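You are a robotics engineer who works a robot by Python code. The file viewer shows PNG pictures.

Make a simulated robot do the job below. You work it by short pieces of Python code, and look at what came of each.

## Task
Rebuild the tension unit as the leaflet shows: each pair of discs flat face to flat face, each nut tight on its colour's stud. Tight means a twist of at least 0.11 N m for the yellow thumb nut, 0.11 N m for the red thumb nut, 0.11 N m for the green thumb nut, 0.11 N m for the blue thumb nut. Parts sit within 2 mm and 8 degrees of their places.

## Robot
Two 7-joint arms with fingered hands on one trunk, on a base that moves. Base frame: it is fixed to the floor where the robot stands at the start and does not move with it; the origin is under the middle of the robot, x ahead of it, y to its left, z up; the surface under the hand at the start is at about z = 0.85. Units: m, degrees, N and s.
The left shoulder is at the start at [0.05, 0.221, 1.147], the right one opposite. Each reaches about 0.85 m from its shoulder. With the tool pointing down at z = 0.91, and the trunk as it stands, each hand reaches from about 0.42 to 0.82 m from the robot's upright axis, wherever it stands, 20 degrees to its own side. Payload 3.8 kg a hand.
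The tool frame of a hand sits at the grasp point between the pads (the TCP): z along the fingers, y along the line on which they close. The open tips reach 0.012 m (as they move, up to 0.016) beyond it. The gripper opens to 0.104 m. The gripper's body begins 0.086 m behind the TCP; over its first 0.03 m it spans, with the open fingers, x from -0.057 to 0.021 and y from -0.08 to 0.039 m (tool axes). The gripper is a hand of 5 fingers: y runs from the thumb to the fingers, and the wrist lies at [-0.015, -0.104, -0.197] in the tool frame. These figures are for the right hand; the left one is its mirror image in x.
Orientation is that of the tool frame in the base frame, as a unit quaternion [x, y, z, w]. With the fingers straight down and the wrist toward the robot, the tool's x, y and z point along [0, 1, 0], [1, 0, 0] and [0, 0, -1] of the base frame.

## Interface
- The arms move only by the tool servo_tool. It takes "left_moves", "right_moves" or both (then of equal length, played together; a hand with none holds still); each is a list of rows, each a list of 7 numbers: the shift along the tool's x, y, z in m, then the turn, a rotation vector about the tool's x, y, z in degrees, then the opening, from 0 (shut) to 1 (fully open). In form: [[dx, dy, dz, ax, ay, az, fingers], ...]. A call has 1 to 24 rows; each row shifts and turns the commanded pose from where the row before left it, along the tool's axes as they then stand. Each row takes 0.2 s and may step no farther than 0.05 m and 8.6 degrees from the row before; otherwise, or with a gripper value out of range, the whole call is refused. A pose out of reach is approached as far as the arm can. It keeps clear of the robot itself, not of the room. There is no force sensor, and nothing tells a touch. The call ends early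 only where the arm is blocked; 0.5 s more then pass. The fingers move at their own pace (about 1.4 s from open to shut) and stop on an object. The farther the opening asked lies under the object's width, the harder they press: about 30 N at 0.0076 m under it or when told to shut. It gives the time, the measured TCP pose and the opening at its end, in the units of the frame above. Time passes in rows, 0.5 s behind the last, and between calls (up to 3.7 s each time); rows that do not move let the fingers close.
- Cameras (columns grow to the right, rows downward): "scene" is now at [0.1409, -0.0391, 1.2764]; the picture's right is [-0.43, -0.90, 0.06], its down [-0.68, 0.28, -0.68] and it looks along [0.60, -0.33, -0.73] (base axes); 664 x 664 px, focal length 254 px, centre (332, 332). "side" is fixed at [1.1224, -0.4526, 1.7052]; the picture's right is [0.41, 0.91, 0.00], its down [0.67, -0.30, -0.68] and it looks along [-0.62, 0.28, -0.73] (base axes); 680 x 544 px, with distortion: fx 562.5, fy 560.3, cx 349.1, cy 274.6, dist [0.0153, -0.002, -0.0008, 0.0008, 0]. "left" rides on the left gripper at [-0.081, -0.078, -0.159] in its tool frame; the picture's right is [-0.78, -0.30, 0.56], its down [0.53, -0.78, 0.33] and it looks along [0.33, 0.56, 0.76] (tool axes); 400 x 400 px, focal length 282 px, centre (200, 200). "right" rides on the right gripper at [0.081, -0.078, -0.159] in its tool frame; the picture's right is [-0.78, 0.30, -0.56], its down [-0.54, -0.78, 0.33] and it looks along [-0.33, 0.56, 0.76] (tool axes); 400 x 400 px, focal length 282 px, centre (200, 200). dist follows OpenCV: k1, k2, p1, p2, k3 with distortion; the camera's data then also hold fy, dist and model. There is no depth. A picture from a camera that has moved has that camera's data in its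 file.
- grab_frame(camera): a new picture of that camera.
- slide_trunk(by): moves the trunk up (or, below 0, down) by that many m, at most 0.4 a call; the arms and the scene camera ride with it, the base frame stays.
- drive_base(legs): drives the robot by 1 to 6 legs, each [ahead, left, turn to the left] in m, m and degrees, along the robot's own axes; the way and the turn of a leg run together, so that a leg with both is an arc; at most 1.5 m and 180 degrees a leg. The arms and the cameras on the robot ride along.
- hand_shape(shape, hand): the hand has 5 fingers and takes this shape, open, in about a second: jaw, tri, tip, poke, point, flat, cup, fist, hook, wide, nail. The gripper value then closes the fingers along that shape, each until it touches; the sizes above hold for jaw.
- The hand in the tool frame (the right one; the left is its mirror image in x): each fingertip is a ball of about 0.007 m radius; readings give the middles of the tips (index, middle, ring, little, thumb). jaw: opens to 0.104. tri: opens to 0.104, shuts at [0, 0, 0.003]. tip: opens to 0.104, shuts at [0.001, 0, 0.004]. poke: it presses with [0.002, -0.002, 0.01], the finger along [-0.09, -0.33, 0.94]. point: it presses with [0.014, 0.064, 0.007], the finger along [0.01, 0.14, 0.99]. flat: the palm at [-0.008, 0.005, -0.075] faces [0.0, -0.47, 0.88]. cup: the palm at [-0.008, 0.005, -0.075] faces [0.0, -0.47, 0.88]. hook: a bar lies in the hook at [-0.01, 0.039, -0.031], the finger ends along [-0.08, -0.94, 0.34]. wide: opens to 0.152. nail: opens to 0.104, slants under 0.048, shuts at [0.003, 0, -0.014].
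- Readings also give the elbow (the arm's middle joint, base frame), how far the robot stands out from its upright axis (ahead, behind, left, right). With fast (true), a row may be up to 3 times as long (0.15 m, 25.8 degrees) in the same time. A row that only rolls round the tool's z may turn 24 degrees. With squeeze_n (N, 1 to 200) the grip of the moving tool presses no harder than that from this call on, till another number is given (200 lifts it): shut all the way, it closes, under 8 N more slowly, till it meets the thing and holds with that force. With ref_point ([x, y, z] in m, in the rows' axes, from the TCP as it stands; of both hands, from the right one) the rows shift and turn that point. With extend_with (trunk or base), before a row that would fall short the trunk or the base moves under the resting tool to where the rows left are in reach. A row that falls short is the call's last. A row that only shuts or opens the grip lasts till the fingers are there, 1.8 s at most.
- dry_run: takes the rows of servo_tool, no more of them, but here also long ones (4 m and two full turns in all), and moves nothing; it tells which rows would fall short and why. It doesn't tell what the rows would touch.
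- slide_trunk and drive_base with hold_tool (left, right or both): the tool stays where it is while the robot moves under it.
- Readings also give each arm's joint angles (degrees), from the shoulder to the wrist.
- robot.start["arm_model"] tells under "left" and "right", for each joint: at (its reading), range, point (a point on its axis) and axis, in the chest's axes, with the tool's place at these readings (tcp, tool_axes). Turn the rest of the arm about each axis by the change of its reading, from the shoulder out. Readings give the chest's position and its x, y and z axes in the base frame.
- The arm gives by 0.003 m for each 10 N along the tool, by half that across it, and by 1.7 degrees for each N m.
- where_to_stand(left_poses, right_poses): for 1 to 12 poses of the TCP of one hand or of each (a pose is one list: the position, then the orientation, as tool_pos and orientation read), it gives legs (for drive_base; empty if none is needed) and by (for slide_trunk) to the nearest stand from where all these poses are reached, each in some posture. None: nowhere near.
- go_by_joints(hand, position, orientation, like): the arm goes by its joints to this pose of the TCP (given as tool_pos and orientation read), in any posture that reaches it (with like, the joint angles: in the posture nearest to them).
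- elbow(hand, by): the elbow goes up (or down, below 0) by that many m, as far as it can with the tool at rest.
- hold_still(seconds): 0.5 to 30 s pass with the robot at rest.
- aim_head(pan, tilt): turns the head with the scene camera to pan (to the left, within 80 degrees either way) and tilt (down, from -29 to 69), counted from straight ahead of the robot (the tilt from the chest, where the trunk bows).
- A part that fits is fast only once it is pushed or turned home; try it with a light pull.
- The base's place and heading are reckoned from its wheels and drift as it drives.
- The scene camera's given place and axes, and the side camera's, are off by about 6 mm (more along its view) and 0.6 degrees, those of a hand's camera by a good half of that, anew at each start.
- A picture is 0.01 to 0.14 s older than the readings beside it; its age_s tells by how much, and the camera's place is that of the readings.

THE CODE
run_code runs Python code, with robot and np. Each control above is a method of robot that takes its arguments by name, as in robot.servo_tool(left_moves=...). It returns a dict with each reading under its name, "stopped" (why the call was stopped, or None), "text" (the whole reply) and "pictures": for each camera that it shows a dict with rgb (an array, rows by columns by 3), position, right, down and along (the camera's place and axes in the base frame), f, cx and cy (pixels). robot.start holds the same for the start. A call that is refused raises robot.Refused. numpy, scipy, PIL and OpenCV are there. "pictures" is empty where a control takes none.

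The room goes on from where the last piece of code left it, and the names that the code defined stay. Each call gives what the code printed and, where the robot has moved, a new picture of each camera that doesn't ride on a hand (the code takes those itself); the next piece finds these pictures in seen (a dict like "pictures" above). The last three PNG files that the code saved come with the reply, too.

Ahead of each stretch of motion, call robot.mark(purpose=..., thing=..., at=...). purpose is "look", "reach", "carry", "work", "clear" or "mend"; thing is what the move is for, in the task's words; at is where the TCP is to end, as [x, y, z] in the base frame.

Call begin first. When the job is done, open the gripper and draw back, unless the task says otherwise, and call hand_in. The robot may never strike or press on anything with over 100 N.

Request:
begin()

```text
The code runs in /workdir/runs/start0.
time_s: 0.0
left_tool_pos: [0.4652, -0.0131, 1.1828]
left_orientation: [0.707, 0.707, 0.0, 0.0]
left_gripper_width: 0.1037
left_shape: jaw
left_fingertips: [[-0.0061, 0.0577, 0.0029], [0.0101, 0.0592, 0.0038], [0.0277, 0.0607, 0.0007], [0.0428, 0.0563, -0.0191], [-0.0001, -0.0592, 0.0013]]
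left_joint angles: [105.6, 16.0, -57.9, 100.1, 63.4, -115.2, 70.0]
left_elbow: [0.3322, 0.2774, 1.2002]
right_tool_pos: [0.3593, -0.4283, 1.1355]
right_orientation: [0.707, 0.708, 0.0, 0.0]
right_gripper_width: 0.1036
right_shape: jaw
right_fingertips: [[0.0062, 0.0577, 0.0032], [-0.0112, 0.059, 0.0039], [-0.0288, 0.059, 0.0003], [-0.0432, 0.0569, -0.0183], [-0.0008, -0.0591, 0.0019]]
right_joint angles: [17.8, 66.6, 44.2, 121.7, 79.2, -113.0, 15.6]
right_elbow: [0.0892, -0.4967, 1.0544]
trunk travel left (down, up): [-0.225, 0.231]
robot x, y, heading: [0.0016, -0.001, -0.2]
stands out: [0.54, 0.33, 0.346, 0.566]
chest position: [0.0118, 0.0001, 1.1534]
chest axes: [[0.99, 0.0, -0.1411], [0.0, 1.0, 0.0001], [0.1411, -0.0001, 0.99]]
head pan, tilt: [-25.7, 39.5]
at 0 s; pictures: scene, side
```

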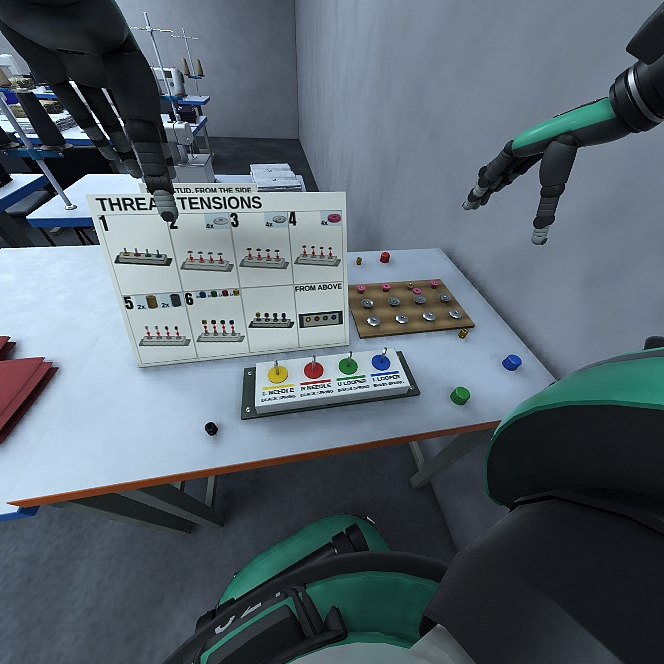

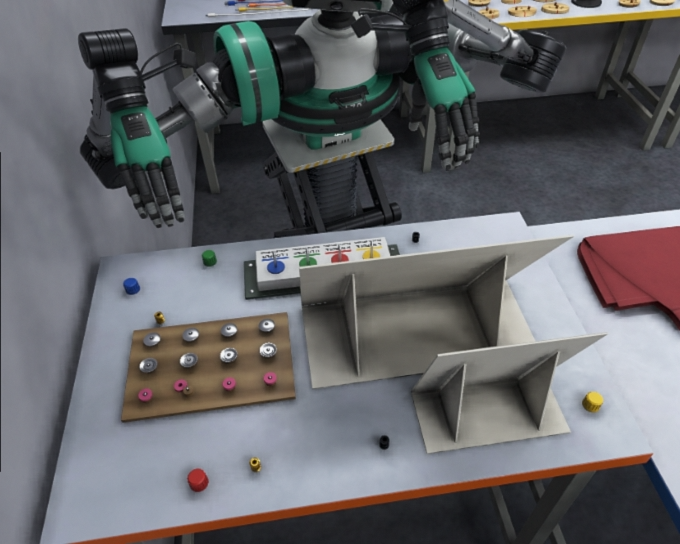

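```python
from PIL import Image
import cv2, os
print(robot.start.keys())
P=robot.start['pictures']
for k,v in P.items():
    print(k,{a:(b if a!='rgb' else b.shape) for a,b in v.items()})
print(robot.start['arm_model'])
def save(rgb,name,box=None,s=1):
    im=Image.fromarray(np.asarray(rgb).astype(np.uint8))
    if box: im=im.crop(box)
    if s!=1: im=im.resize((int(im.width*s),int(im.height*s)),Image.LANCZOS)
    im.save(name)
save(P['scene']['rgb'],'a.png',(80,170,360,380),4)
save(P['scene']['rgb'],'b.png',(190,230,540,450),4)
L=robot.grab_frame(camera='left')
print(L.keys())
```

```text
dict_keys(['stopped', 'text', 'time_s', 'left_tool_pos', 'left_orientation', 'left_gripper_width', 'left_shape', 'left_fingertips', 'left_joint angles', 'left_elbow', 'right_tool_pos', 'right_orientation', 'right_gripper_width', 'right_shape', 'right_fingertips', 'right_joint angles', 'right_elbow', 'trunk travel left (down, up)', 'robot x, y, heading', 'stands out', 'chest position', 'chest axes', 'head pan, tilt', 'pictures', 'arm_model'])
scene {'position': array([ 0.1409, -0.0391,  1.2764]), 'right': array([-0.4293, -0.9011,  0.0611]), 'down': array([-0.6763,  0.2759, -0.683 ]), 'along': array([ 0.5986, -0.3345, -0.7279]), 'f': 254.5, 'cx': 332.0, 'cy': 332.0, 'age_s': 0.122, 'rgb': (664, 664, 3)}
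right {'position': array([ 0.2788, -0.347 ,  1.2946]), 'right': array([ 0.2961, -0.7759,  0.557 ]), 'down': array([-0.7773, -0.5347, -0.3316]), 'along': array([ 0.5551, -0.3348, -0.7614]), 'f': 281.6, 'cx': 200.0, 'cy': 200.0, 'age_s': 0.137, 'rgb': (400, 400, 3)}
left {'position': array([ 0.387 , -0.0937,  1.3394]), 'right': array([-0.2973, -0.7759, -0.5563]), 'down': array([-0.7761,  0.5359, -0.3326]), 'along': array([ 0.5562,  0.3329, -0.7615]), 'f': 281.6, 'cx': 200.0, 'cy': 200.0, 'age_s': 0.136, 'rgb': (400, 400, 3)}
side {'position': array([ 1.1224, -0.4526,  1.7052]), 'right': array([0.4087, 0.9127, 0.    ]), 'down': array([ 0.6659, -0.2982, -0.6839]), 'along': array([-0.6241,  0.2795, -0.7296]), 'f': 562.5, 'cx': 349.1, 'cy': 274.6, 'fy': 560.3, 'dist': array([ 0.0153, -0.002 , -0.0008,  0.0008,  0.    ]), 'model': 'radial', 'age_s': 0.116, 'rgb': (544, 680, 3)}
{'left': {'at': [105.64, 15.95, -57.93, 100.08, 63.45, -115.17, 69.96], 'range': [[-66.0, 170.0], [-23.0, 147.0], [-147.0, 147.0], [2.0, 144.0], [-164.0, 164.0], [-115.0, 115.0], [-172.0, 172.0]], 'point': [[0.0397, 0.1522, 0.0002], [0.0397, 0.2212, 0.0002], [0.1208, 0.2453, 0.0229], [0.3125, 0.2774, 0.093], [0.3312, 0.192, 0.1581], [0.3128, 0.0023, 0.274], [0.3518, 0.0023, 0.2352]], 'axis': [[0.0, -1.0, 0.0001], [-0.2699, 0.0001, 0.9629], [-0.9258, -0.2749, -0.2595], [0.3692, -0.5106, -0.7765], [0.0824, 0.8502, -0.52], [-0.663, -0.3428, -0.6655], [-0.7085, 0.0001, 0.7057]], 'slides': [False, False, False, False, False, False, False], 'tcp': [0.4441, -0.0127, 0.0935], 'tool_axes': [[0.0, 1.0, -0.0001], [0.99, 0.0, 0.1411], [0.1411, -0.0001, -0.99]]}, 'right': {'at': [17.84, 66.65, 44.23, 121.74, 79.21, -112.99, 15.62], 'range': [[-66.0, 170.0], [-23.0, 147.0], [-147.0, 147.0], [2.0, 144.0], [-164.0, 164.0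], [-115.0, 115.0], [-172.0, 172.0]], 'point': [[0.0397, -0.152, 0.0002], [0.0397, -0.221, 0.0003], [0.0504, -0.3014, -0.0328], [0.0896, -0.4973, -0.0854], [0.1368, -0.4986, 0.0129], [0.2147, -0.4433, 0.2144], [0.2536, -0.4433, 0.1756]], 'axis': [[0.0, -1.0, 0.0001], [-0.9518, 0.0, -0.3066], [0.1215, -0.9181, -0.3772], [-0.8657, -0.284, 0.4123], [0.349, 0.248, 0.9037], [0.1905, -0.963, 0.1907], [0.7084, 0.0004, -0.7058]], 'slides': [False, False, False, False, False, False, False], 'tcp': [0.3459, -0.4283, 0.0339], 'tool_axes': [[-0.0005, 1.0, 0.0], [0.99, 0.0005, 0.141], [0.141, 0.0001, -0.99]]}}
dict_keys(['stopped', 'text', 'taken', 'pictures'])
at 0 s; pictures: a.png, b.png
```

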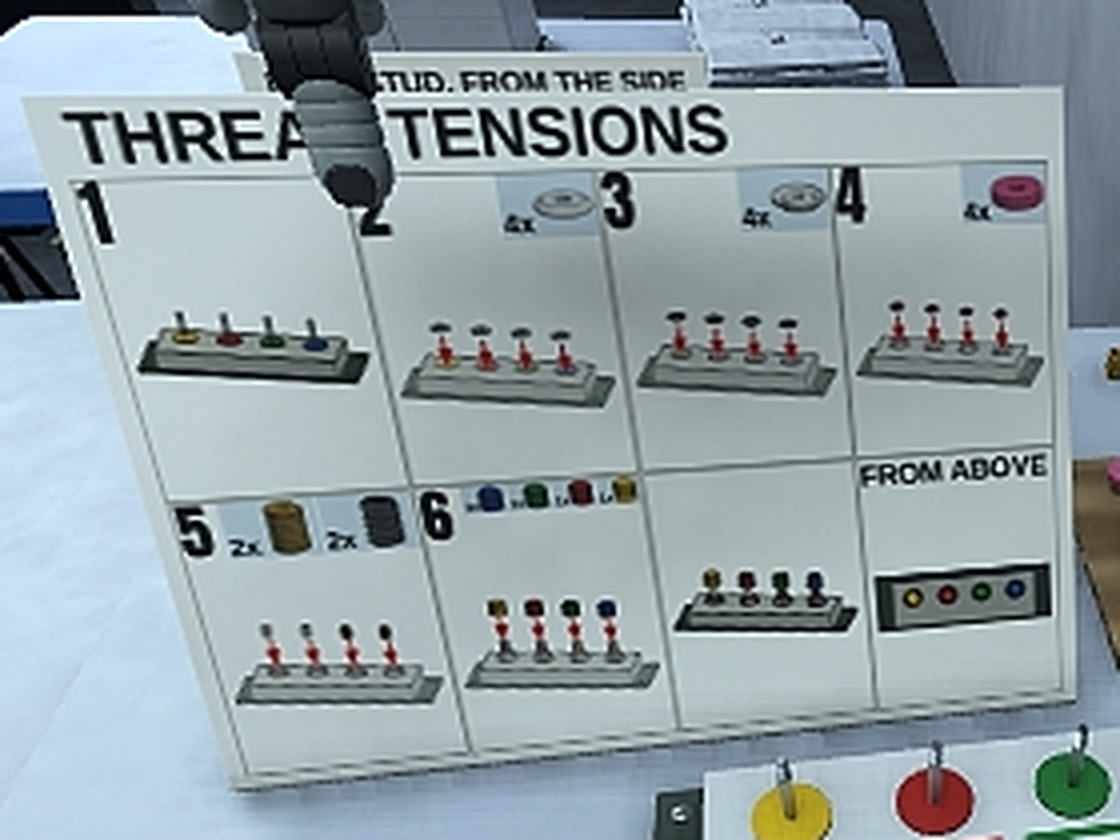

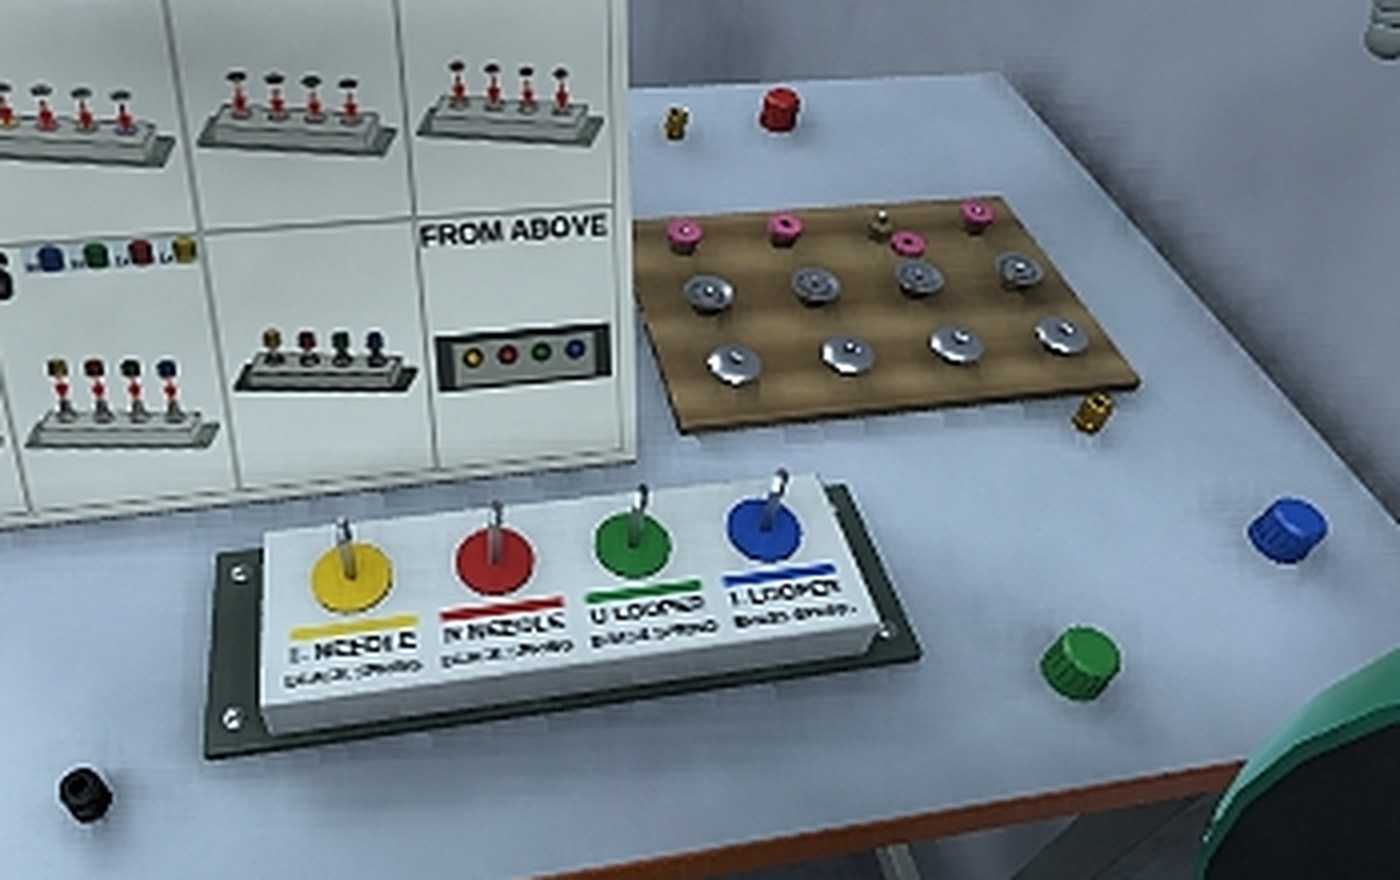

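```python
save(P['left']['rgb'],'a.png',None,2.5)
save(P['right']['rgb'],'b.png',None,2.5)
save(P['side']['rgb'],'c.png',(90,210,450,510),4)
```

```text
at 0 s; pictures: a.png, b.png, c.png
```

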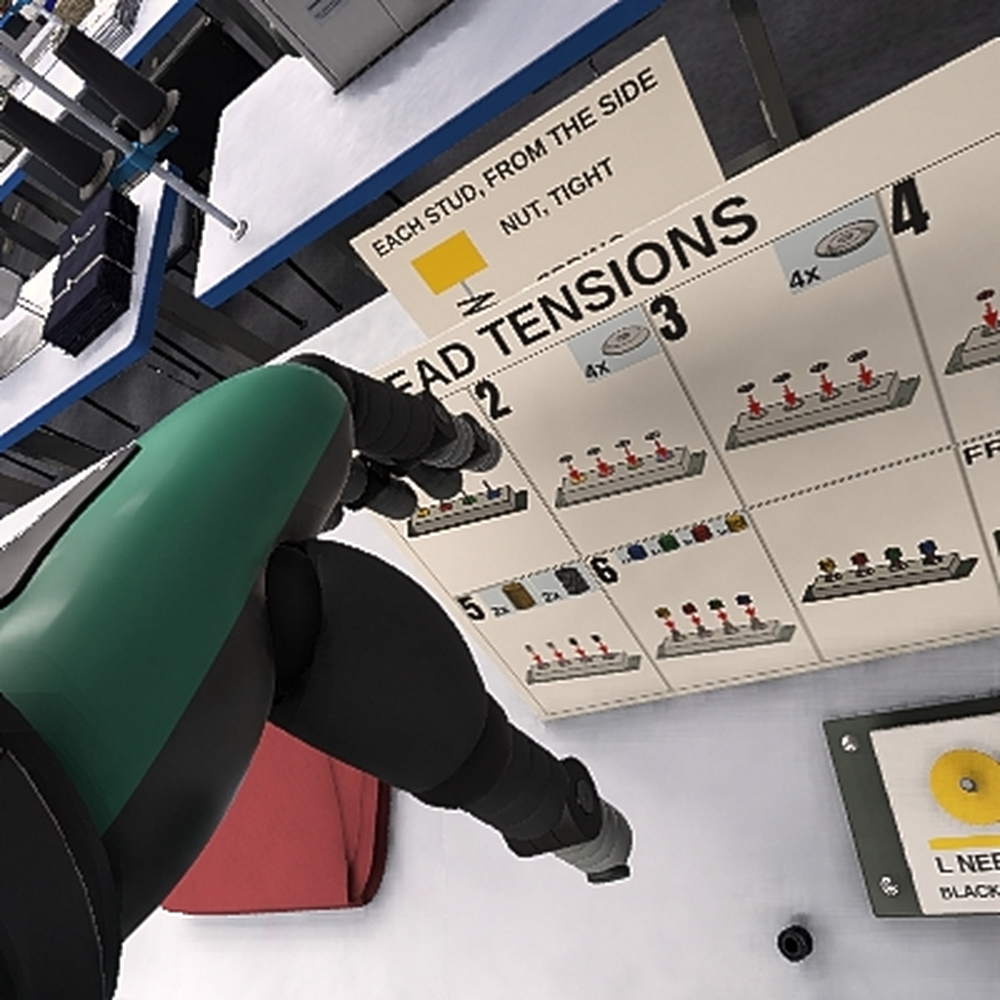

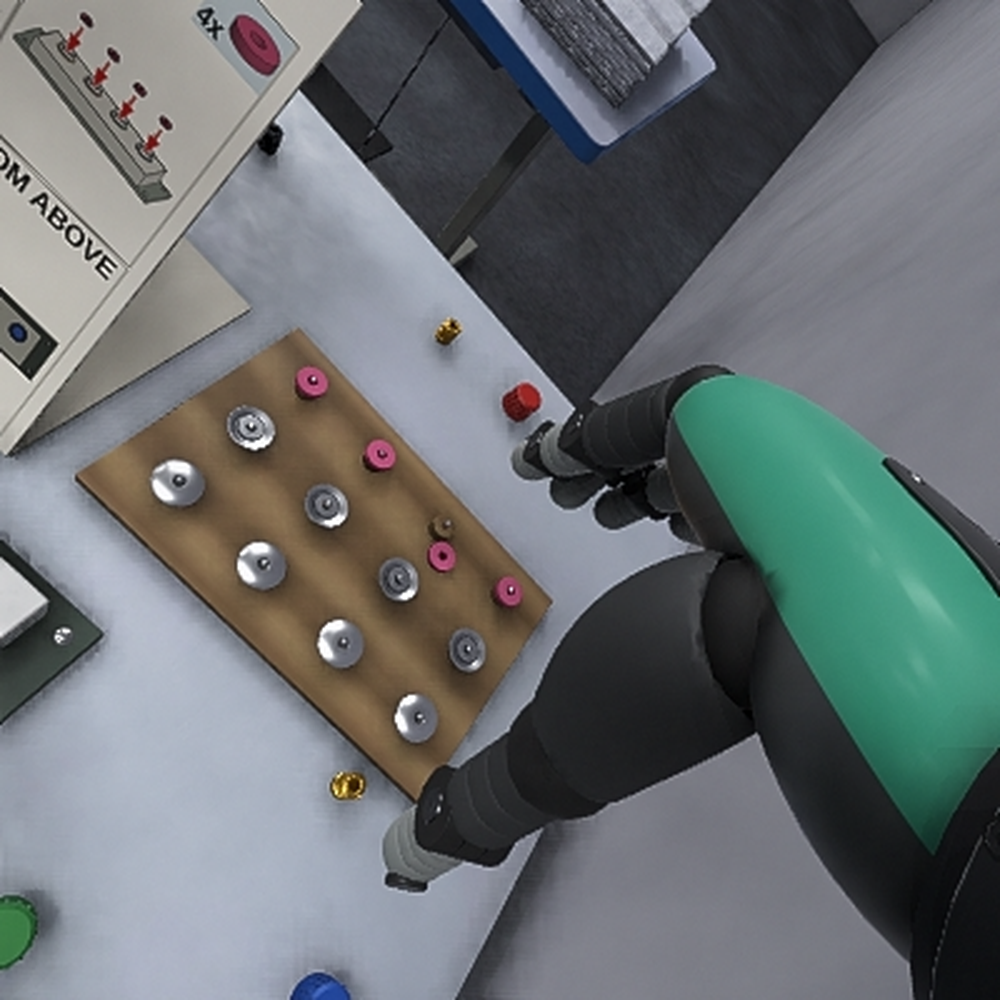

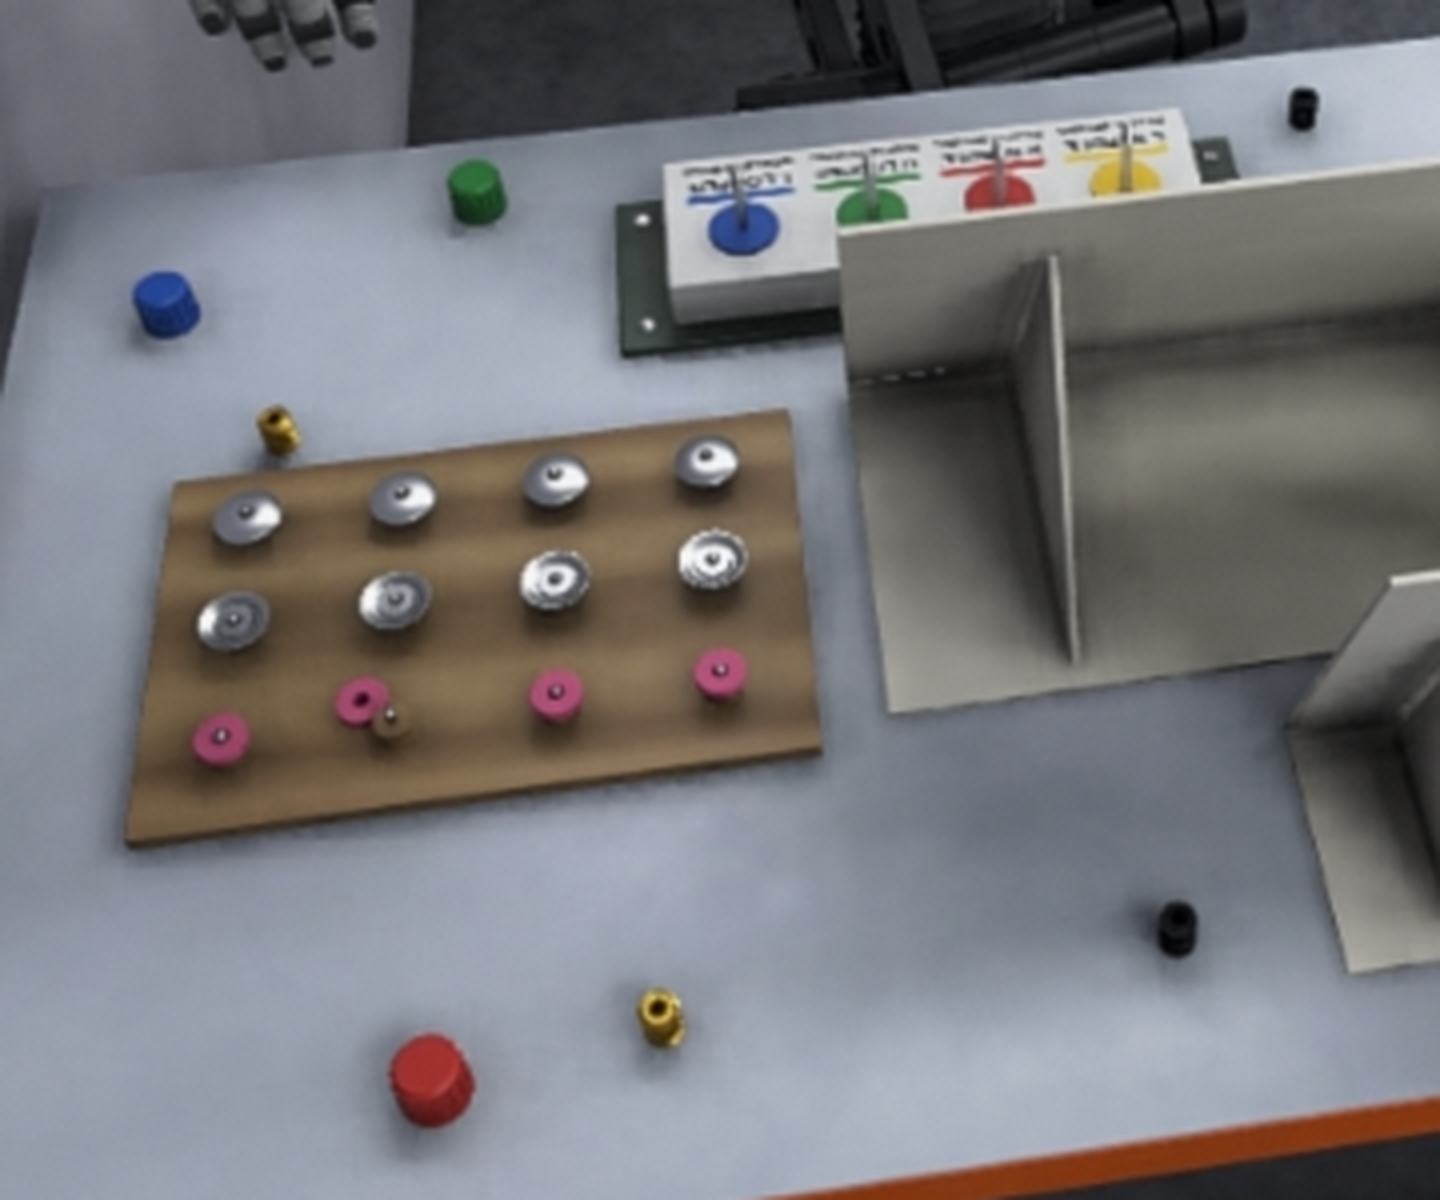

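```python
from scipy.spatial.transform import Rotation as Rot
from scipy.optimize import least_squares
def camR(c): return np.stack([c['right'],c['down'],c['along']],1)
def ray(c,uv):
    u,v=uv
    fx=c['f'];fy=c.get('fy',fx)
    if 'dist' in c:
        K=np.array([[fx,0,c['cx']],[0,fy,c['cy']],[0,0,1.]])
        x,y=cv2.undistortPoints(np.array([[[u,v]]],float),K,np.array(c['dist'],float))[0,0]
    else:
        x,y=(u-c['cx'])/fx,(v-c['cy'])/fy
    d=camR(c)@np.array([x,y,1.]); return np.array(c['position']),d/np.linalg.norm(d)
def proj(c,p):
    p=np.atleast_2d(p); q=(p-np.array(c['position']))@camR(c)
    x=q[:,0]/q[:,2];y=q[:,1]/q[:,2]
    if 'dist' in c:
        k1,k2,p1,p2,k3=c['dist'];r2=x*x+y*y;g=1+k1*r2+k2*r2*r2+k3*r2**3
        x,y=x*g+2*p1*x*y+p2*(r2+2*x*x),y*g+p1*(r2+2*y*y)+2*p2*x*y
    return np.stack([c['cx']+c['f']*x,c['cy']+c.get('fy',c['f'])*y],1).squeeze()
def onz(c,uv,z):
    o,d=ray(c,uv); return o+d*(z-o[2])/d[2]
def tri(obs):
    A=np.zeros((3,3));b=np.zeros(3);rs=[]
    for c,uv in obs:
        o,d=ray(c,uv);M=np.eye(3)-np.outer(d,d);A+=M;b+=M@o;rs.append((o,M))
    p=np.linalg.solve(A,b)
    return p,[round(float(np.linalg.norm(M@(p-o)))*1000,1) for o,M in rs]
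np.set_printoptions(precision=4,suppress=True,linewidth=160)
sc=lambda x,y:(190+x/4,230+y/4)
sd=lambda x,y:(90+x/4,210+y/4)
rr=lambda x,y:(x/2.5,y/2.5)
pts={
'A1':(sc(735,360),sd(706,456),rr(179,481)),
'A2':(sc(850,349),sd(555,474),rr(264,564)),
'A3':(sc(960,339),sd(402,493),rr(343,643)),
'A4':(sc(1065,331),sd(247,512),rr(419,718)),
'B1':(sc(710,291),sd(712,559),rr(252,427)),
'B2':(sc(817,282),sd(555,579),rr(328,504)),
'B3':(sc(922,275),sd(395,599),rr(400,578)),
'B4':(sc(1022,268),sd(234,620),rr(468,649)),
'F1':(sc(686,231),sd(720,670),rr(313,380)),
'F2':(sc(786,224),sd(556,692),rr(382,454)),
'F3':(sc(908,242),sd(361,700),rr(443,555)),
'peg3':(sc(883,216),sd(391,715),rr(447,524)),
'F4':(sc(980,209),sd(221,737),rr(511,590)),
'red':(sc(780,108),sd(432,1080),rr(521,401)),
'brass_far':(sc(676,123),sd(661,1018),rr(447,331)),
'brass_near':(sc(1093,413),sd(279,431),rr(348,786)),
'blue':(sc(1287,530),sd(167,304),None),
'green':(sc(1080,663),sd(478,192),None),
'black_near':(sc(85,795),sd(1303,108),None),
'sY':(sc(349,577),sd(1125,186),None),
'sR':(sc(495,562),sd(999,200),None),
'sG':(sc(632,545),sd(872,214),None),
'sB':(sc(764,530),sd(743,229),None),
'sYt':(sc(344,522),sd(1125,128),None),
'sBt':(sc(782,473),sd(737,170),None),
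'boardNL':(sc(682,432),sd(789,411),rr(77,475)),
'boardFR':(sc(1002,196),sd(127,842),rr(551,600)),
'card_topR':((346,192),(300,268),None),
'card_topL':((86,194),(573,237),None),
}
for k,v in pts.items():
    obs=[(P[n],uv) for n,uv in zip(['scene','side','right'],v) if uv is not None]
    print(k,*tri(obs))
print('yellow',onz(P['side'],(594,402),0.86))
print('blackfar',onz(P['side'],(384,442),0.86))
print('card2 top',tri([(P['side'],(606,335)),(P['left'],(349/2.5,237/2.5))]),tri([(P['side'],(438,354)),(P['left'],(665/2.5,37/2.5))]))
for n,uv in dict(c1fl=(311,388),c2fr=(426,451),c2fl=(570,432),c2nr=(412,391),tabFL=(650,455),tabNL=(520,212),tabNR=(100,257),tabFR=(42,543)).items(): print(n,onz(P['side'],uv,0.85))
print('c1 bottom',onz(P['scene'],(349,345),0.85),onz(P['scene'],(138,368),0.85))
```

```text
A1 [ 0.4655 -0.3296  0.8753] [2.8, 2.1, 4.4]
A2 [ 0.4469 -0.3968  0.8762] [2.9, 2.2, 4.4]
A3 [ 0.4281 -0.4636  0.8765] [3.3, 2.1, 4.5]
A4 [ 0.4094 -0.5304  0.8761] [3.4, 2.2, 4.7]
B1 [ 0.5228 -0.3463  0.8761] [2.5, 2.6, 4.4]
B2 [ 0.5045 -0.4131  0.8768] [2.8, 2.3, 4.2]
B3 [ 0.4855 -0.4802  0.8768] [2.6, 2.3, 3.8]
B4 [ 0.4667 -0.547   0.8765] [3.0, 2.5, 4.0]
F1 [ 0.5802 -0.362   0.8767] [2.2, 2.8, 4.3]
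F2 [ 0.5618 -0.429   0.8767] [3.2, 2.4, 4.8]
F3 [ 0.5246 -0.5056  0.8672] [3.6, 1.8, 4.7]
peg3 [ 0.5436 -0.4955  0.877 ] [4.2, 2.4, 5.5]
F4 [ 0.525  -0.5629  0.878 ] [3.9, 2.7, 5.1]
red [ 0.7005 -0.5191  0.8646] [4.8, 2.9, 6.1]
brass_far [ 0.7128 -0.4322  0.8636] [3.7, 2.8, 5.2]
brass_near [ 0.3572 -0.508   0.8645] [3.4, 1.8, 4.5]
blue [ 0.2556 -0.5414  0.866 ] [0.2, 0.2]
green [ 0.2415 -0.3791  0.8662] [0.4, 0.4]
black_near [0.3619 0.0437 0.8669] [3.1, 3.1]
sY [ 0.4003 -0.0807  0.8939] [0.9, 0.9]
sR [ 0.3828 -0.143   0.8934] [0.8, 0.8]
sG [ 0.3663 -0.2049  0.8938] [0.2, 0.2]
sB [ 0.3496 -0.2673  0.8934] [0.2, 0.2]
sYt [ 0.3995 -0.082   0.9345] [1.2, 1.2]
sBt [ 0.3501 -0.2666  0.9353] [0.1, 0.1]
boardNL [ 0.4427 -0.2826  0.8588] [1.1, 3.2, 4.0]
boardFR [ 0.5471 -0.6094  0.8617] [4.4, 3.1, 5.2]
card_topR [ 0.5771 -0.2862  1.1157] [0.3, 0.3]
card_topL [0.6858 0.1156 1.1138] [2.7, 2.7]
yellow [0.8396 0.1279 0.86  ]
blackfar [ 0.7603 -0.229   0.86  ]
card2 top (array([0.8392, 0.0569, 1.0837]), [2.5, 2.5]) (array([ 0.7708, -0.1681,  1.0817]), [3.2, 3.2])
c1fl [ 0.613  -0.2976  0.85  ]
c2fr [ 0.7974 -0.1717  0.85  ]
c2fl [0.8645 0.0608 0.85  ]
c2nr [ 0.6905 -0.1391  0.85  ]
tabFL [0.9479 0.1505 0.85  ]
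tabNL [0.3706 0.3187 0.85  ]
tabNR [ 0.1256 -0.591   0.85  ]
tabFR [ 0.6941 -0.743   0.85  ]
c1 bottom [ 0.4418 -0.253   0.85  ] [0.5473 0.1525 0.85  ]
at 0 s; pictures: none, as the robot has not moved
```

```python
TH=np.radians(-15.3)
U=np.array([np.cos(TH),np.sin(TH),0]);V=np.array([-np.sin(TH),np.cos(TH),0]);Z=np.array([0,0,1.])
def uvz(p): p=np.asarray(p);return np.array([p@U,p@V,p[2]])
def xyz(u,v,z): return u*U+v*V+z*Z
for c,uv in [('scene',(299,138)),('scene',(456,548)),('scene',(445,500)),('side',(192,240)),('side',(188,150)),('right',(460/2.5,990/2.5)),('right',(875/2.5,45/2.5)),('right',(600/2.5,395/2.5))]:
    print(c,uvz(onz(P[c],uv,0)))
def Rdown(yaw,tilt=0):
    # yaw: heading of tool y in base frame (deg); tilt>0: finger tips lean toward +y (away)
    R0=np.array([[0,1,0],[1,0,0],[0,0,-1.]])
    return Rot.from_euler('z',yaw,degrees=True).as_matrix()@R0@Rot.from_euler('x',-tilt,degrees=True).as_matrix()
S=robot.start
def pose(h,s=None):
    s=s or S
    return np.array(s[h+'_tool_pos']),Rot.from_quat(s[h+'_orientation']).as_matrix()
def row(p0,R0,p1,R1,g):
    return list(R0.T@(p1-p0))+list(np.degrees(Rot.from_matrix(R0.T@R1).as_rotvec()))+[g]
p0,R0=pose('right')
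r=robot.dry_run(right_moves=[row(p0,R0,np.array([0.4655,-0.33,0.872]),Rdown(15),0.5)])
print(r)
r=robot.dry_run(right_moves=[row(p0,R0,np.array([0.40,-0.08,0.96]),Rdown(15),0.5)])
print(r)
```

```text
scene [ 7.5089 -0.6182  0.    ]
scene [ 0.1106 -0.5689  0.    ]
scene [ 0.2667 -0.6024  0.    ]
side [-0.6905 -0.5472  0.    ]
side [-1.3934 -0.5914  0.    ]
right [ 0.5783 -1.0705 -0.    ]
right [ 6.97   -0.6106  0.    ]
right [ 1.9648 -0.5969  0.    ]
{'stopped': None, 'text': 'every row is in reach\nright fingertips at the last pose, as now bent (base frame): [[0.519, -0.309, 0.871], [0.524, -0.326, 0.87], [0.529, -0.342, 0.874], [0.531, -0.357, 0.893], [0.408, -0.345, 0.872]]', 'every row is in reach': '', 'right fingertips at the last pose, as now bent (base frame)': [[0.519, -0.309, 0.871], [0.524, -0.326, 0.87], [0.529, -0.342, 0.874], [0.531, -0.357, 0.893], [0.408, -0.345, 0.872]], 'pictures': {}}
{'stopped': None, 'text': 'right hand would fall short: row 1 (row 1: joint 4 at its end (1 is at the shoulder); short by 0.16 m and 7.0 degrees; another posture of the arm reaches the last pose; with extend_with the robot looks for a place from which the rows are in reach)\nright fingertips at the last pose, as now bent (base frame): [[0.454, -0.059, 0.959], [0.459, -0.076, 0.958], [0.464, -0.092, 0.962], [0.465, -0.107, 0.981], [0.342, -0.095, 0.96]]', 'right hand would fall short': 'row 1 (row 1: joint 4 at its end (1 is at the shoulder); short by 0.16 m and 7.0 degrees; another posture of the arm reaches the last pose; with extend_with the robot looks for a place from which the rows are in reach)', 'right fingertips at the last pose, as now bent (base frame)': [[0.454, -0.059, 0.959], [0.459, -0.076, 0.958], [0.464, -0.092, 0.962], [0.465, -0.107, 0.981], [0.342, -0.095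, 0.96]], 'pictures': {}}
at 0 s; pictures: scene, side
```

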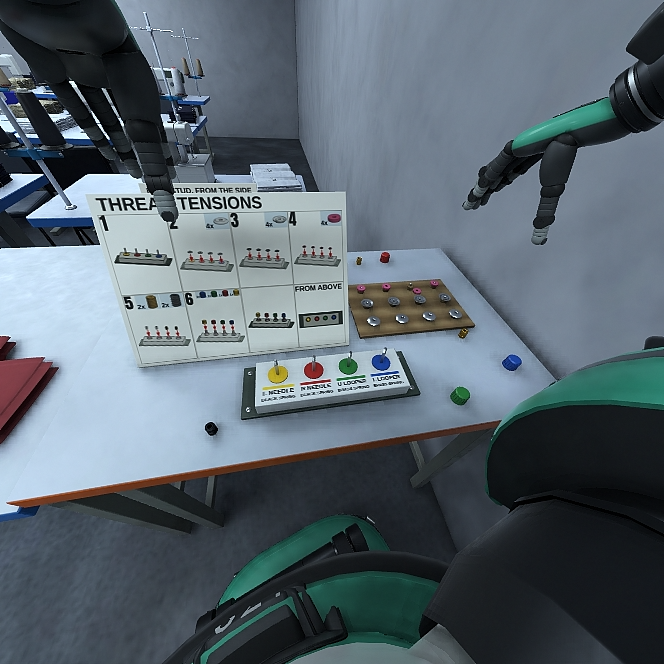

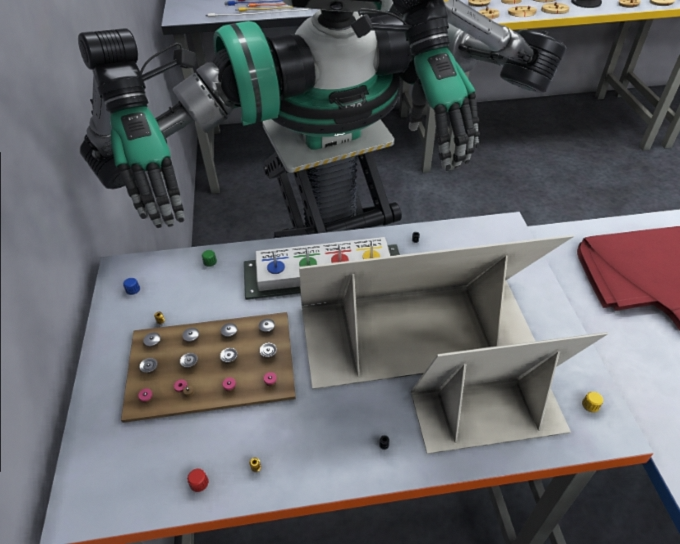

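```python
AM=robot.start['arm_model']
def fk(h,q,chest=None):
    m=AM[h];dq=np.radians(np.array(q)-np.array(m['at']))
    R=np.eye(3);t=np.zeros(3);pts=[];ax=[]
    for i in range(7):
        a=np.array(m['axis'][i]);a=a/np.linalg.norm(a);p=np.array(m['point'][i])
        pts.append(R@p+t);ax.append(R@a)
        K=np.array([[0,-a[2],a[1]],[a[2],0,-a[0]],[-a[1],a[0],0]])
        Ri=np.eye(3)+np.sin(dq[i])*K+(1-np.cos(dq[i]))*K@K
        t=t+R@(p-Ri@p);R=R@Ri
    tcp=R@np.array(m['tcp'])+t;Rt=R@np.array(m['tool_axes']).T
    if chest is None: chest=chest_of(S)
    cp,cR=chest
    return cR@tcp+cp,cR@Rt,np.array(pts)@cR.T+cp,np.array(ax)@cR.T
def chest_of(s): return np.array(s['chest position']),np.array(s['chest axes']).T
p,R,pts,ax=fk('right',S['right_joint angles'])
print(p,R,pts,ax)
print('in tool',(pts-p)@R, ax@R)
def ik(h,p,R,q0,chest=None,it=60,margin=1.0,w=0.0,qref=None):
    lo,hi=np.array(AM[h]['range']).T;lo=lo+margin;hi=hi-margin
    q=np.clip(np.array(q0,float),lo,hi)
    for k in range(it):
        pp,RR,pts,ax=fk(h,q,chest)
        e=np.r_[p-pp,0.3*Rot.from_matrix(R@RR.T).as_rotvec()]
        if np.linalg.norm(e)<1e-4: break
        J=np.r_[np.cross(ax,pp-pts).T,0.3*ax.T]
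        act=np.ones(7,bool)
        for _ in range(4):
            Ja=J*act
            d=Ja.T@np.linalg.solve(Ja@Ja.T+1e-4*np.eye(6),e)
            bad=((q<=lo+1e-6)&(d<0))|((q>=hi-1e-6)&(d>0))
            if not bad.any(): break
            act&=~bad
        d=np.degrees(d);mx=np.abs(d).max()
        if mx>15:d*=15/mx
        q=np.clip(q+d,lo,hi)
    return q,np.linalg.norm(e),pts
# poses
def Rt(yaw,tilt=0): return Rdown(yaw+np.degrees(TH),tilt)
q0=S['right_joint angles']
for name,pp in dict(A1=(0.536,-0.196,0.872),sY=(0.407,0.027,0.93),sB=(0.407,-0.166,0.93),F4=(0.655,-0.405,0.872)).items():
    for yaw in [-30,0,30,45,60,90,120]:
        q,e,pts=ik('right',xyz(*pp),Rt(yaw),q0)
        print(name,yaw,np.round(q),round(e,4),'elbow',uvz(pts[3]),'wrist',uvz(pts[5]))
```

```text
[ 0.3591 -0.4283  1.1375] [[-0.0006  1.     -0.0016]
 [ 1.      0.0006  0.0013]
 [ 0.0012 -0.0016 -1.    ]] [[ 0.0511 -0.1519  1.148 ]
 [ 0.0511 -0.2209  1.1481]
 [ 0.0571 -0.3013  1.1137]
 [ 0.0884 -0.4971  1.0559]
 [ 0.1492 -0.4985  1.1465]
 [ 0.255  -0.4435  1.3349]
 [ 0.2879 -0.4435  1.2909]] [[ 0.     -1.     -0.    ]
 [-0.9857  0.     -0.1686]
 [ 0.0669 -0.9177 -0.3915]
 [-0.7981 -0.2847  0.531 ]
 [ 0.4742  0.2467  0.8451]
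 [ 0.2156 -0.9633  0.1603]
 [ 0.6005  0.0014 -0.7996]]
in tool [[ 0.2766 -0.3078 -0.0096]
 [ 0.2076 -0.3079 -0.0098]
 [ 0.1272 -0.3019  0.0245]
 [-0.0688 -0.2706  0.082 ]
 [-0.0701 -0.21   -0.0087]
 [-0.0149 -0.1044 -0.1972]
 [-0.015  -0.0714 -0.1533]] [[-1.     -0.0006 -0.0013]
 [ 0.0004 -0.9854  0.1701]
 [-0.9183  0.067   0.3903]
 [-0.2836 -0.7991 -0.5301]
 [ 0.2475  0.473  -0.8456]
 [-0.9632  0.2147 -0.1618]
 [ 0.      0.6018  0.7986]]
A1 -30 [  22.   53.  -18.  125.   21. -102.   74.] 0.0 elbow [ 0.2364 -0.3999  0.9764] wrist [ 0.4381 -0.1567  1.0692]
A1 0 [  7.  50.   1. 126.  31. -85.  40.] 0.0001 elbow [ 0.1917 -0.4079  0.9591] wrist [ 0.4315 -0.2109  1.0692]
A1 30 [  5.  45.  11. 121.  51. -78.   1.] 0.0 elbow [ 0.1807 -0.3985  0.9449] wrist [ 0.453  -0.2612  1.0692]
A1 45 [  8.  45.  12. 115.  62. -80. -17.] 0.0 elbow [ 0.19   -0.3966  0.9466] wrist [ 0.4727 -0.2804  1.0692]
A1 60 [ 12.  47.  10. 109.  71. -83. -33.] 0.0 elbow [ 0.2059 -0.3959  0.9532] wrist [ 0.4967 -0.2939  1.0692]
A1 90 [ 26.  50.  -2.  95.  86. -94. -62.] 0.0 elbow [ 0.2485 -0.3914  0.9762] wrist [ 0.551  -0.3004  1.0692]
A1 120 [  41.   48.  -16.   82.   90. -109.  -88.] 0.0001 elbow [ 0.293  -0.3688  0.9958] wrist [ 0.6012 -0.279   1.0692]
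sY -30 [ 102.   31.  -97.  126.   65. -112.  137.] 0.0 elbow [ 0.3965 -0.2491  1.163 ] wrist [0.309  0.0663 1.1272]
sY 0 [  67.   39.  -67.  136.   35. -114.   91.] 0.0001 elbow [ 0.3579 -0.2977  1.0302] wrist [0.3025 0.0121 1.1272]
sY 30 [ 48.  44. -48. 140.  36. -97.  53.] 0.0 elbow [ 0.3125 -0.3368  0.9889] wrist [ 0.324  -0.0381  1.1272]
sY 45 [ 44.  46. -41. 139.  45. -88.  36.] 0.0 elbow [ 0.2993 -0.3515  0.9857] wrist [ 0.3437 -0.0574  1.1272]
sY 60 [ 41.  47. -36. 136.  55. -83.  18.] 0.0 elbow [ 0.2922 -0.3572  0.983 ] wrist [ 0.3677 -0.0709  1.1272]
sY 90 [ 42.  43. -32. 126.  75. -84. -17.] 0.0 elbow [ 0.2983 -0.3433  0.9772] wrist [ 0.422  -0.0774  1.1272]
sY 120 [ 49.  37. -35. 113.  89. -96. -46.] 0.0 elbow [ 0.3217 -0.309   0.9796] wrist [ 0.4722 -0.056   1.1272]
sB -30 [  77.   73.  -73.  143.   52. -109.  108.] 0.0329 elbow [ 0.2818 -0.4336  1.1156] wrist [ 0.3461 -0.1109  1.1293]
sB 0 [  10.   47.    3.  143.   35. -107.   46.] 0.0489 elbow [ 0.1993 -0.3961  0.9502] wrist [ 0.3612 -0.1757  1.1336]
sB 30 [   1.   33.   22.  143.   50. -101.    5.] 0.0291 elbow [ 0.1491 -0.3633  0.908 ] wrist [ 0.359  -0.2383  1.1287]
sB 45 [ -3.  34.  26. 143.  61. -98.  -8.] 0.0103 elbow [ 0.1361 -0.3741  0.9137] wrist [ 0.356  -0.2536  1.1272]
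sB 60 [ -2.  36.  27. 140.  71. -98. -20.] 0.0 elbow [ 0.1406 -0.38    0.9188] wrist [ 0.3677 -0.2639  1.1272]
sB 90 [   6.   42.   20.  129.   87. -104.  -44.] 0.0 elbow [ 0.1809 -0.3911  0.938 ] wrist [ 0.422  -0.2704  1.1272]
sB 120 [  18.   48.    6.  119.   98. -112.  -65.] 0.0 elbow [ 0.2263 -0.3954  0.9644] wrist [ 0.4722 -0.249   1.1272]
F4 -30 [ 23.  55.   3.  89.  29. -78.  41.] 0.0 elbow [ 0.2399 -0.4109  0.993 ] wrist [ 0.5571 -0.3657  1.0692]
F4 0 [ 20.  53.  12.  84.  47. -71.   2.] 0.0001 elbow [ 0.2319 -0.4109  0.9866] wrist [ 0.5505 -0.4199  1.0692]
F4 30 [ 29.  54.  10.  70.  67. -76. -37.] 0.0 elbow [ 0.2556 -0.4075  1.0029] wrist [ 0.572  -0.4702  1.0692]
F4 45 [ 39.  55.   2.  59.  75. -81. -56.] 0.0 elbow [ 0.2778 -0.4024  1.0212] wrist [ 0.5917 -0.4894  1.0692]
F4 60 [ 53.  54.  -7.  44.  77. -89. -75.] 0.0 elbow [ 0.3083 -0.3875  1.0451] wrist [ 0.6157 -0.5029  1.0692]
F4 90 [  86.   45.  -22.    6.   63. -103. -116.] 0.0264 elbow [ 0.3529 -0.3517  1.0947] wrist [ 0.6478 -0.4976  1.0803]
F4 120 [  81.   46.  -29.   18.   61. -114. -136.] 0.0572 elbow [ 0.3777 -0.3143  1.1428] wrist [ 0.6663 -0.4673  1.1011]
at 0 s; pictures: none, as the robot has not moved
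```

```python
def chest_at(du=0,dv=0,dz=0,head=0,pitch=8.1):
    Rz=Rot.from_euler('z',head,degrees=True).as_matrix()
    return xyz(du,dv,0)+Rz@np.array([0.0118,0,1.1534+dz]),Rz@Rot.from_euler('y',pitch,degrees=True).as_matrix()
def yawrange(h,pp,ch,y0=40,q0=None):
    q0=np.array(S[h+'_joint angles']) if q0 is None else q0
    qs,e,pts=ik(h,xyz(*pp),Rt(y0),q0,ch,it=100,margin=3)
    if e>2e-3: return None
    out=[]
    for sgn in (-1,1):
        q=qs.copy();y=y0
        while abs(y-y0)<170:
            q2,e,pts=ik(h,xyz(*pp),Rt(y+sgn*10),q,ch,it=25,margin=3)
            if e>1e-3 or pts[:,:]@V.T is None or (pts@V).min()<-0.51: break
            q=q2;y+=sgn*10
        out.append(y)
    return out
T=dict(A1=(0.536,-0.196,0.872),A4=(0.536,-0.405,0.872),F1=(0.655,-0.196,0.872),F4=(0.655,-0.405,0.872),sY=(0.407,0.027,0.96),sB=(0.407,-0.166,0.96),green=(0.333,-0.302,0.865),blue=(0.388,-0.455,0.865),brn=(0.479,-0.396,0.865))
for du,dv,dz,hd,pit in [(0,0,0.2,0,8),(0,0,0.2,0,0),(0,0,0.15,-15,4),(-0.05,0,0.15,0,4),(-0.05,0,0.15,-15,4),(-0.1,0,0.1,0,4),(0,0.05,0.15,-15,4)]:
    ch=chest_at(du,dv,dz,hd,pit)
    print((du,dv,dz,hd,pit),{k:yawrange('right',v,ch,y0=(40 if k[0]=='s' or k in('green','F1','A1') else 10)) for k,v in T.items()})
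```

```text
(0, 0, 0.2, 0, 8) {'A1': [-130, 190], 'A4': [-160, 70], 'F1': [-90, 80], 'F4': [-90, 40], 'sY': [-60, 210], 'sB': [-90, 210], 'green': [-130, 210], 'blue': [-160, 20], 'brn': [-160, 170]}
(0, 0, 0.2, 0, 0) {'A1': [-130, 190], 'A4': [-160, 70], 'F1': [-90, 80], 'F4': [-90, 40], 'sY': [-60, 210], 'sB': [-90, 210], 'green': [-130, 210], 'blue': [-160, 20], 'brn': [-160, 170]}
(0, 0, 0.15, -15, 4) {'A1': [-130, 140], 'A4': [-150, 70], 'F1': [-70, 60], 'F4': [-80, 30], 'sY': [-50, 210], 'sB': [-80, 210], 'green': [-120, 210], 'blue': [-160, 20], 'brn': [-160, 160]}
(-0.05, 0, 0.15, 0, 4) {'A1': [-130, 150], 'A4': [-150, 70], 'F1': [-80, 60], 'F4': [-80, 20], 'sY': [-50, 210], 'sB': [-80, 210], 'green': [-130, 210], 'blue': [-160, 20], 'brn': [-160, 160]}
(-0.05, 0, 0.15, -15, 4) {'A1': [-110, 100], 'A4': [-120, 60], 'F1': None, 'F4': None, 'sY': [-50, 210], 'sB': [-80, 210], 'green': [-130, 210], 'blue': [-160, 20], 'brn': [-150, 90]}
(-0.1, 0, 0.1, 0, 4) {'A1': [-130, 110], 'A4': [-130, 70], 'F1': [-60, 40], 'F4': [10, 10], 'sY': [-50, 210], 'sB': [-80, 210], 'green': [-120, 210], 'blue': [-160, 20], 'brn': [-160, 100]}
(0, 0.05, 0.15, -15, 4) {'A1': [-130, 140], 'A4': [-140, 70], 'F1': [-80, 60], 'F4': [-70, 10], 'sY': [-60, 210], 'sB': [-90, 210], 'green': [-130, 210], 'blue': [-160, 20], 'brn': [-160, 110]}
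at 0 s; pictures: none, as the robot has not moved
```

```python
LOG=[]  # (tag, state, pictures)
def snap(tag,cams=('right','scene','side')):
    pics={}
    for c in cams:
        pics[c]=robot.grab_frame(camera=c)['pictures'][c]
    LOG.append((tag,S,pics));return pics
LOG.append(('start',robot.start,robot.start['pictures']))
robot.mark(purpose='reach',thing='first lower disc (trunk up to reach board and studs)',at=[0.359,-0.428,1.135])
S=robot.slide_trunk(by=0.2,hold_tool='both')
print(S['text'])
pc=snap('trunkup',('right','left','scene','side'))
```

```text
time_s: 3.7
left_tool_pos: [0.4643, -0.0121, 1.1814]
left_orientation: [0.707, 0.707, 0.0, 0.0]
left_gripper_width: 0.1037
left_shape: jaw
left_fingertips: [[-0.0061, 0.0577, 0.0029], [0.0101, 0.0592, 0.0038], [0.0277, 0.0607, 0.0007], [0.0428, 0.0563, -0.0191], [-0.0001, -0.0592, 0.0013]]
left_joint angles: [79.4, 24.4, -75.8, 108.3, 46.9, -95.0, 76.2]
left_elbow: [0.2849, 0.3169, 1.3126]
right_tool_pos: [0.3579, -0.4278, 1.136]
right_orientation: [0.707, 0.708, -0.001, -0.001]
right_gripper_width: 0.1036
right_shape: jaw
right_fingertips: [[0.0062, 0.0577, 0.0032], [-0.0112, 0.059, 0.0039], [-0.0288, 0.059, 0.0003], [-0.0432, 0.0569, -0.0183], [-0.0008, -0.0591, 0.0019]]
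right_joint angles: [-11.2, 37.9, 38.1, 127.2, 51.6, -92.9, -0.9]
right_elbow: [-0.0082, -0.4168, 1.1378]
trunk travel left (down, up): [-0.425, 0.031]
robot x, y, heading: [0.0016, -0.001, -0.2]
stands out: [0.54, 0.33, 0.377, 0.491]
chest position: [-0.0295, 0.0008, 1.356]
chest axes: [[1.0, 0.0, -0.003], [0.0, 1.0, 0.0], [0.003, 0.0, 1.0]]
head pan, tilt: [-25.7, 39.5]
at 4 s; pictures: scene, side
```

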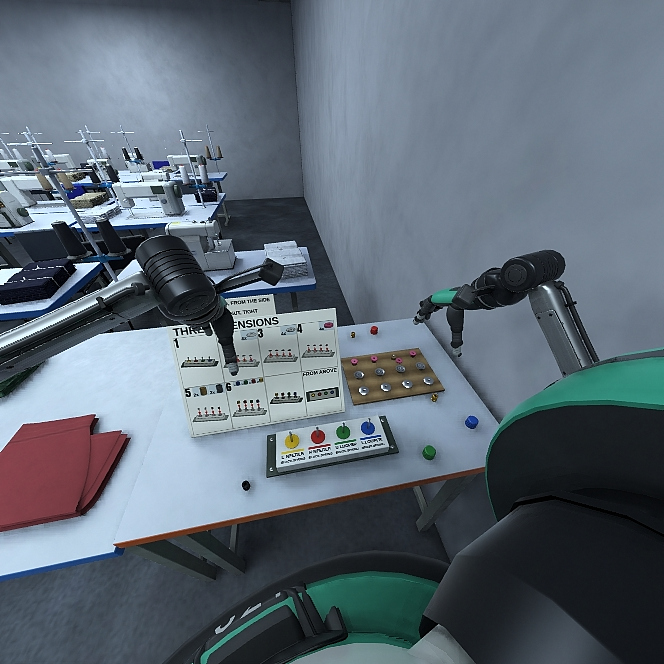

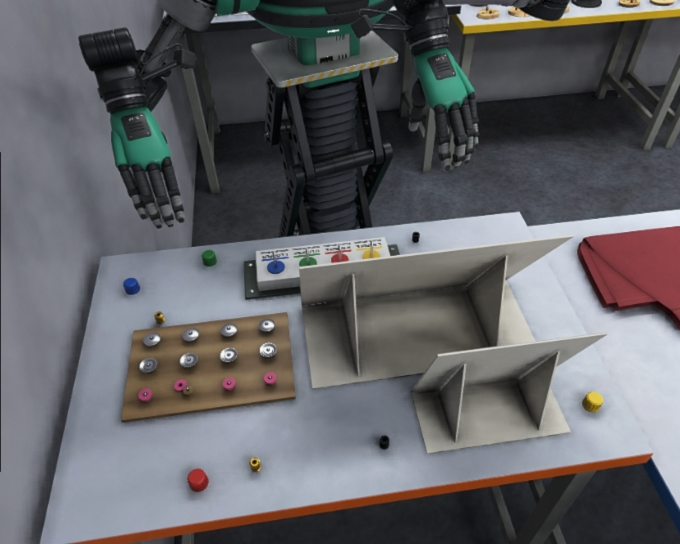

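```python
def chest_at(du=0,dv=0,dz=0.2,head=0):
    Rz=Rot.from_euler('z',head,degrees=True).as_matrix()
    f=np.clip(1-dz/0.2,0,2)
    return xyz(du,dv,0)+Rz@np.array([-0.0295+0.0413*f,0,1.1534+dz]),Rz@Rot.from_euler('y',8.1*f,degrees=True).as_matrix()
T2=dict(T);T2.update(red=(0.813,-0.316,0.865),brf=(0.802,-0.229,0.865),blf=(0.793,-0.022,0.865),bln=(0.338,0.138,0.865))
for du,dv,dz,hd in [(0,0,0.2,0),(0.05,0,0.2,0),(0.1,0,0.2,0),(0.1,0,0.2,-15),(0.15,0,0.2,-15),(0.1,0,0.0,0),(0.15,0,0.0,-15),(0.12,-0.03,0.2,0),(0.12,-0.03,0.0,0)]:
    ch=chest_at(du,dv,dz,hd)
    print((du,dv,dz,hd),{k:yawrange('right',v,ch,y0=(50 if k[0]=='s' or k in('green','bln') else 20 if k in ('F1','A1','blf') else 0)) for k,v in T2.items()},'yel',yawrange('left',(0.777,0.343,0.865),ch,y0=-20))
pl=pc['side']
print('waist plate',[uvz(tri([(P['side'],a),(pl,b)])[0]) for a,b in []])
save(pc['scene']['rgb'],'a.png',(160,280,500,500),4)
```

```text
(0, 0, 0.2, 0) {'A1': [-140, 130], 'A4': [-140, 70], 'F1': [-70, 60], 'F4': [-70, 20], 'sY': [-60, 220], 'sB': [-90, 220], 'green': [-120, 220], 'blue': [-170, 20], 'brn': [-170, 120], 'red': None, 'brf': None, 'blf': None, 'bln': [-70, 220]} yel None
(0.05, 0, 0.2, 0) {'A1': [-150, 190], 'A4': [-170, 70], 'F1': [-100, 80], 'F4': [-100, 40], 'sY': [-60, 220], 'sB': [-90, 220], 'green': [-120, 220], 'blue': [-170, 20], 'brn': [-170, 170], 'red': None, 'brf': None, 'blf': None, 'bln': [-60, 220]} yel None
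(0.1, 0, 0.2, 0) {'A1': [-140, 190], 'A4': [-170, 70], 'F1': [-130, 110], 'F4': [-130, 70], 'sY': [-60, 220], 'sB': [50, 220], 'green': [-120, 220], 'blue': [-170, 20], 'brn': [-170, 170], 'red': None, 'brf': [-40, 20], 'blf': [0, 20], 'bln': [-50, 220]} yel None
(0.1, 0, 0.2, -15) {'A1': [-150, 190], 'A4': [-170, 70], 'F1': [-90, 80], 'F4': [-100, 40], 'sY': [-60, 220], 'sB': [-90, 220], 'green': [-120, 220], 'blue': [-170, 20], 'brn': [-170, 170], 'red': None, 'brf': None, 'blf': None, 'bln': [-50, 200]} yel None
(0.15, 0, 0.2, -15) {'A1': [-120, 190], 'A4': [-170, 70], 'F1': [-120, 110], 'F4': [-120, 70], 'sY': [-60, 220], 'sB': [40, 220], 'green': [-120, 220], 'blue': [-170, 20], 'brn': [-170, 170], 'red': None, 'brf': [-30, 20], 'blf': None, 'bln': [-50, 210]} yel [-20, -20]
(0.1, 0, 0.0, 0) {'A1': None, 'A4': [-170, 70], 'F1': [-90, 190], 'F4': [-170, 70], 'sY': None, 'sB': None, 'green': None, 'blue': [-10, 20], 'brn': [-10, 170], 'red': [-100, 60], 'brf': [-100, 80], 'blf': [-70, 90], 'bln': [-10, 220]} yel [-20, 50]
(0.15, 0, 0.0, -15) {'A1': None, 'A4': [-120, 70], 'F1': [-70, 190], 'F4': [-170, 70], 'sY': None, 'sB': None, 'green': None, 'blue': [0, 20], 'brn': [0, 170], 'red': [-100, 60], 'brf': [-100, 80], 'blf': [-70, 90], 'bln': [-20, 220]} yel [-80, 120]
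(0.12, -0.03, 0.2, 0) {'A1': [-120, 190], 'A4': [-170, 70], 'F1': [-140, 130], 'F4': [-140, 70], 'sY': [-50, 220], 'sB': None, 'green': [-120, 220], 'blue': [-170, 20], 'brn': [-170, 170], 'red': [-50, 20], 'brf': [-50, 40], 'blf': [-10, 30], 'bln': [-50, 220]} yel None
(0.12, -0.03, 0.0, 0) {'A1': None, 'A4': [-20, 70], 'F1': [-80, 190], 'F4': [-170, 70], 'sY': None, 'sB': None, 'green': None, 'blue': None, 'brn': None, 'red': [-110, 80], 'brf': [-110, 100], 'blf': [-80, 100], 'bln': [-10, 220]} yel [-20, 60]
waist plate []
at 4 s; pictures: a.png
```

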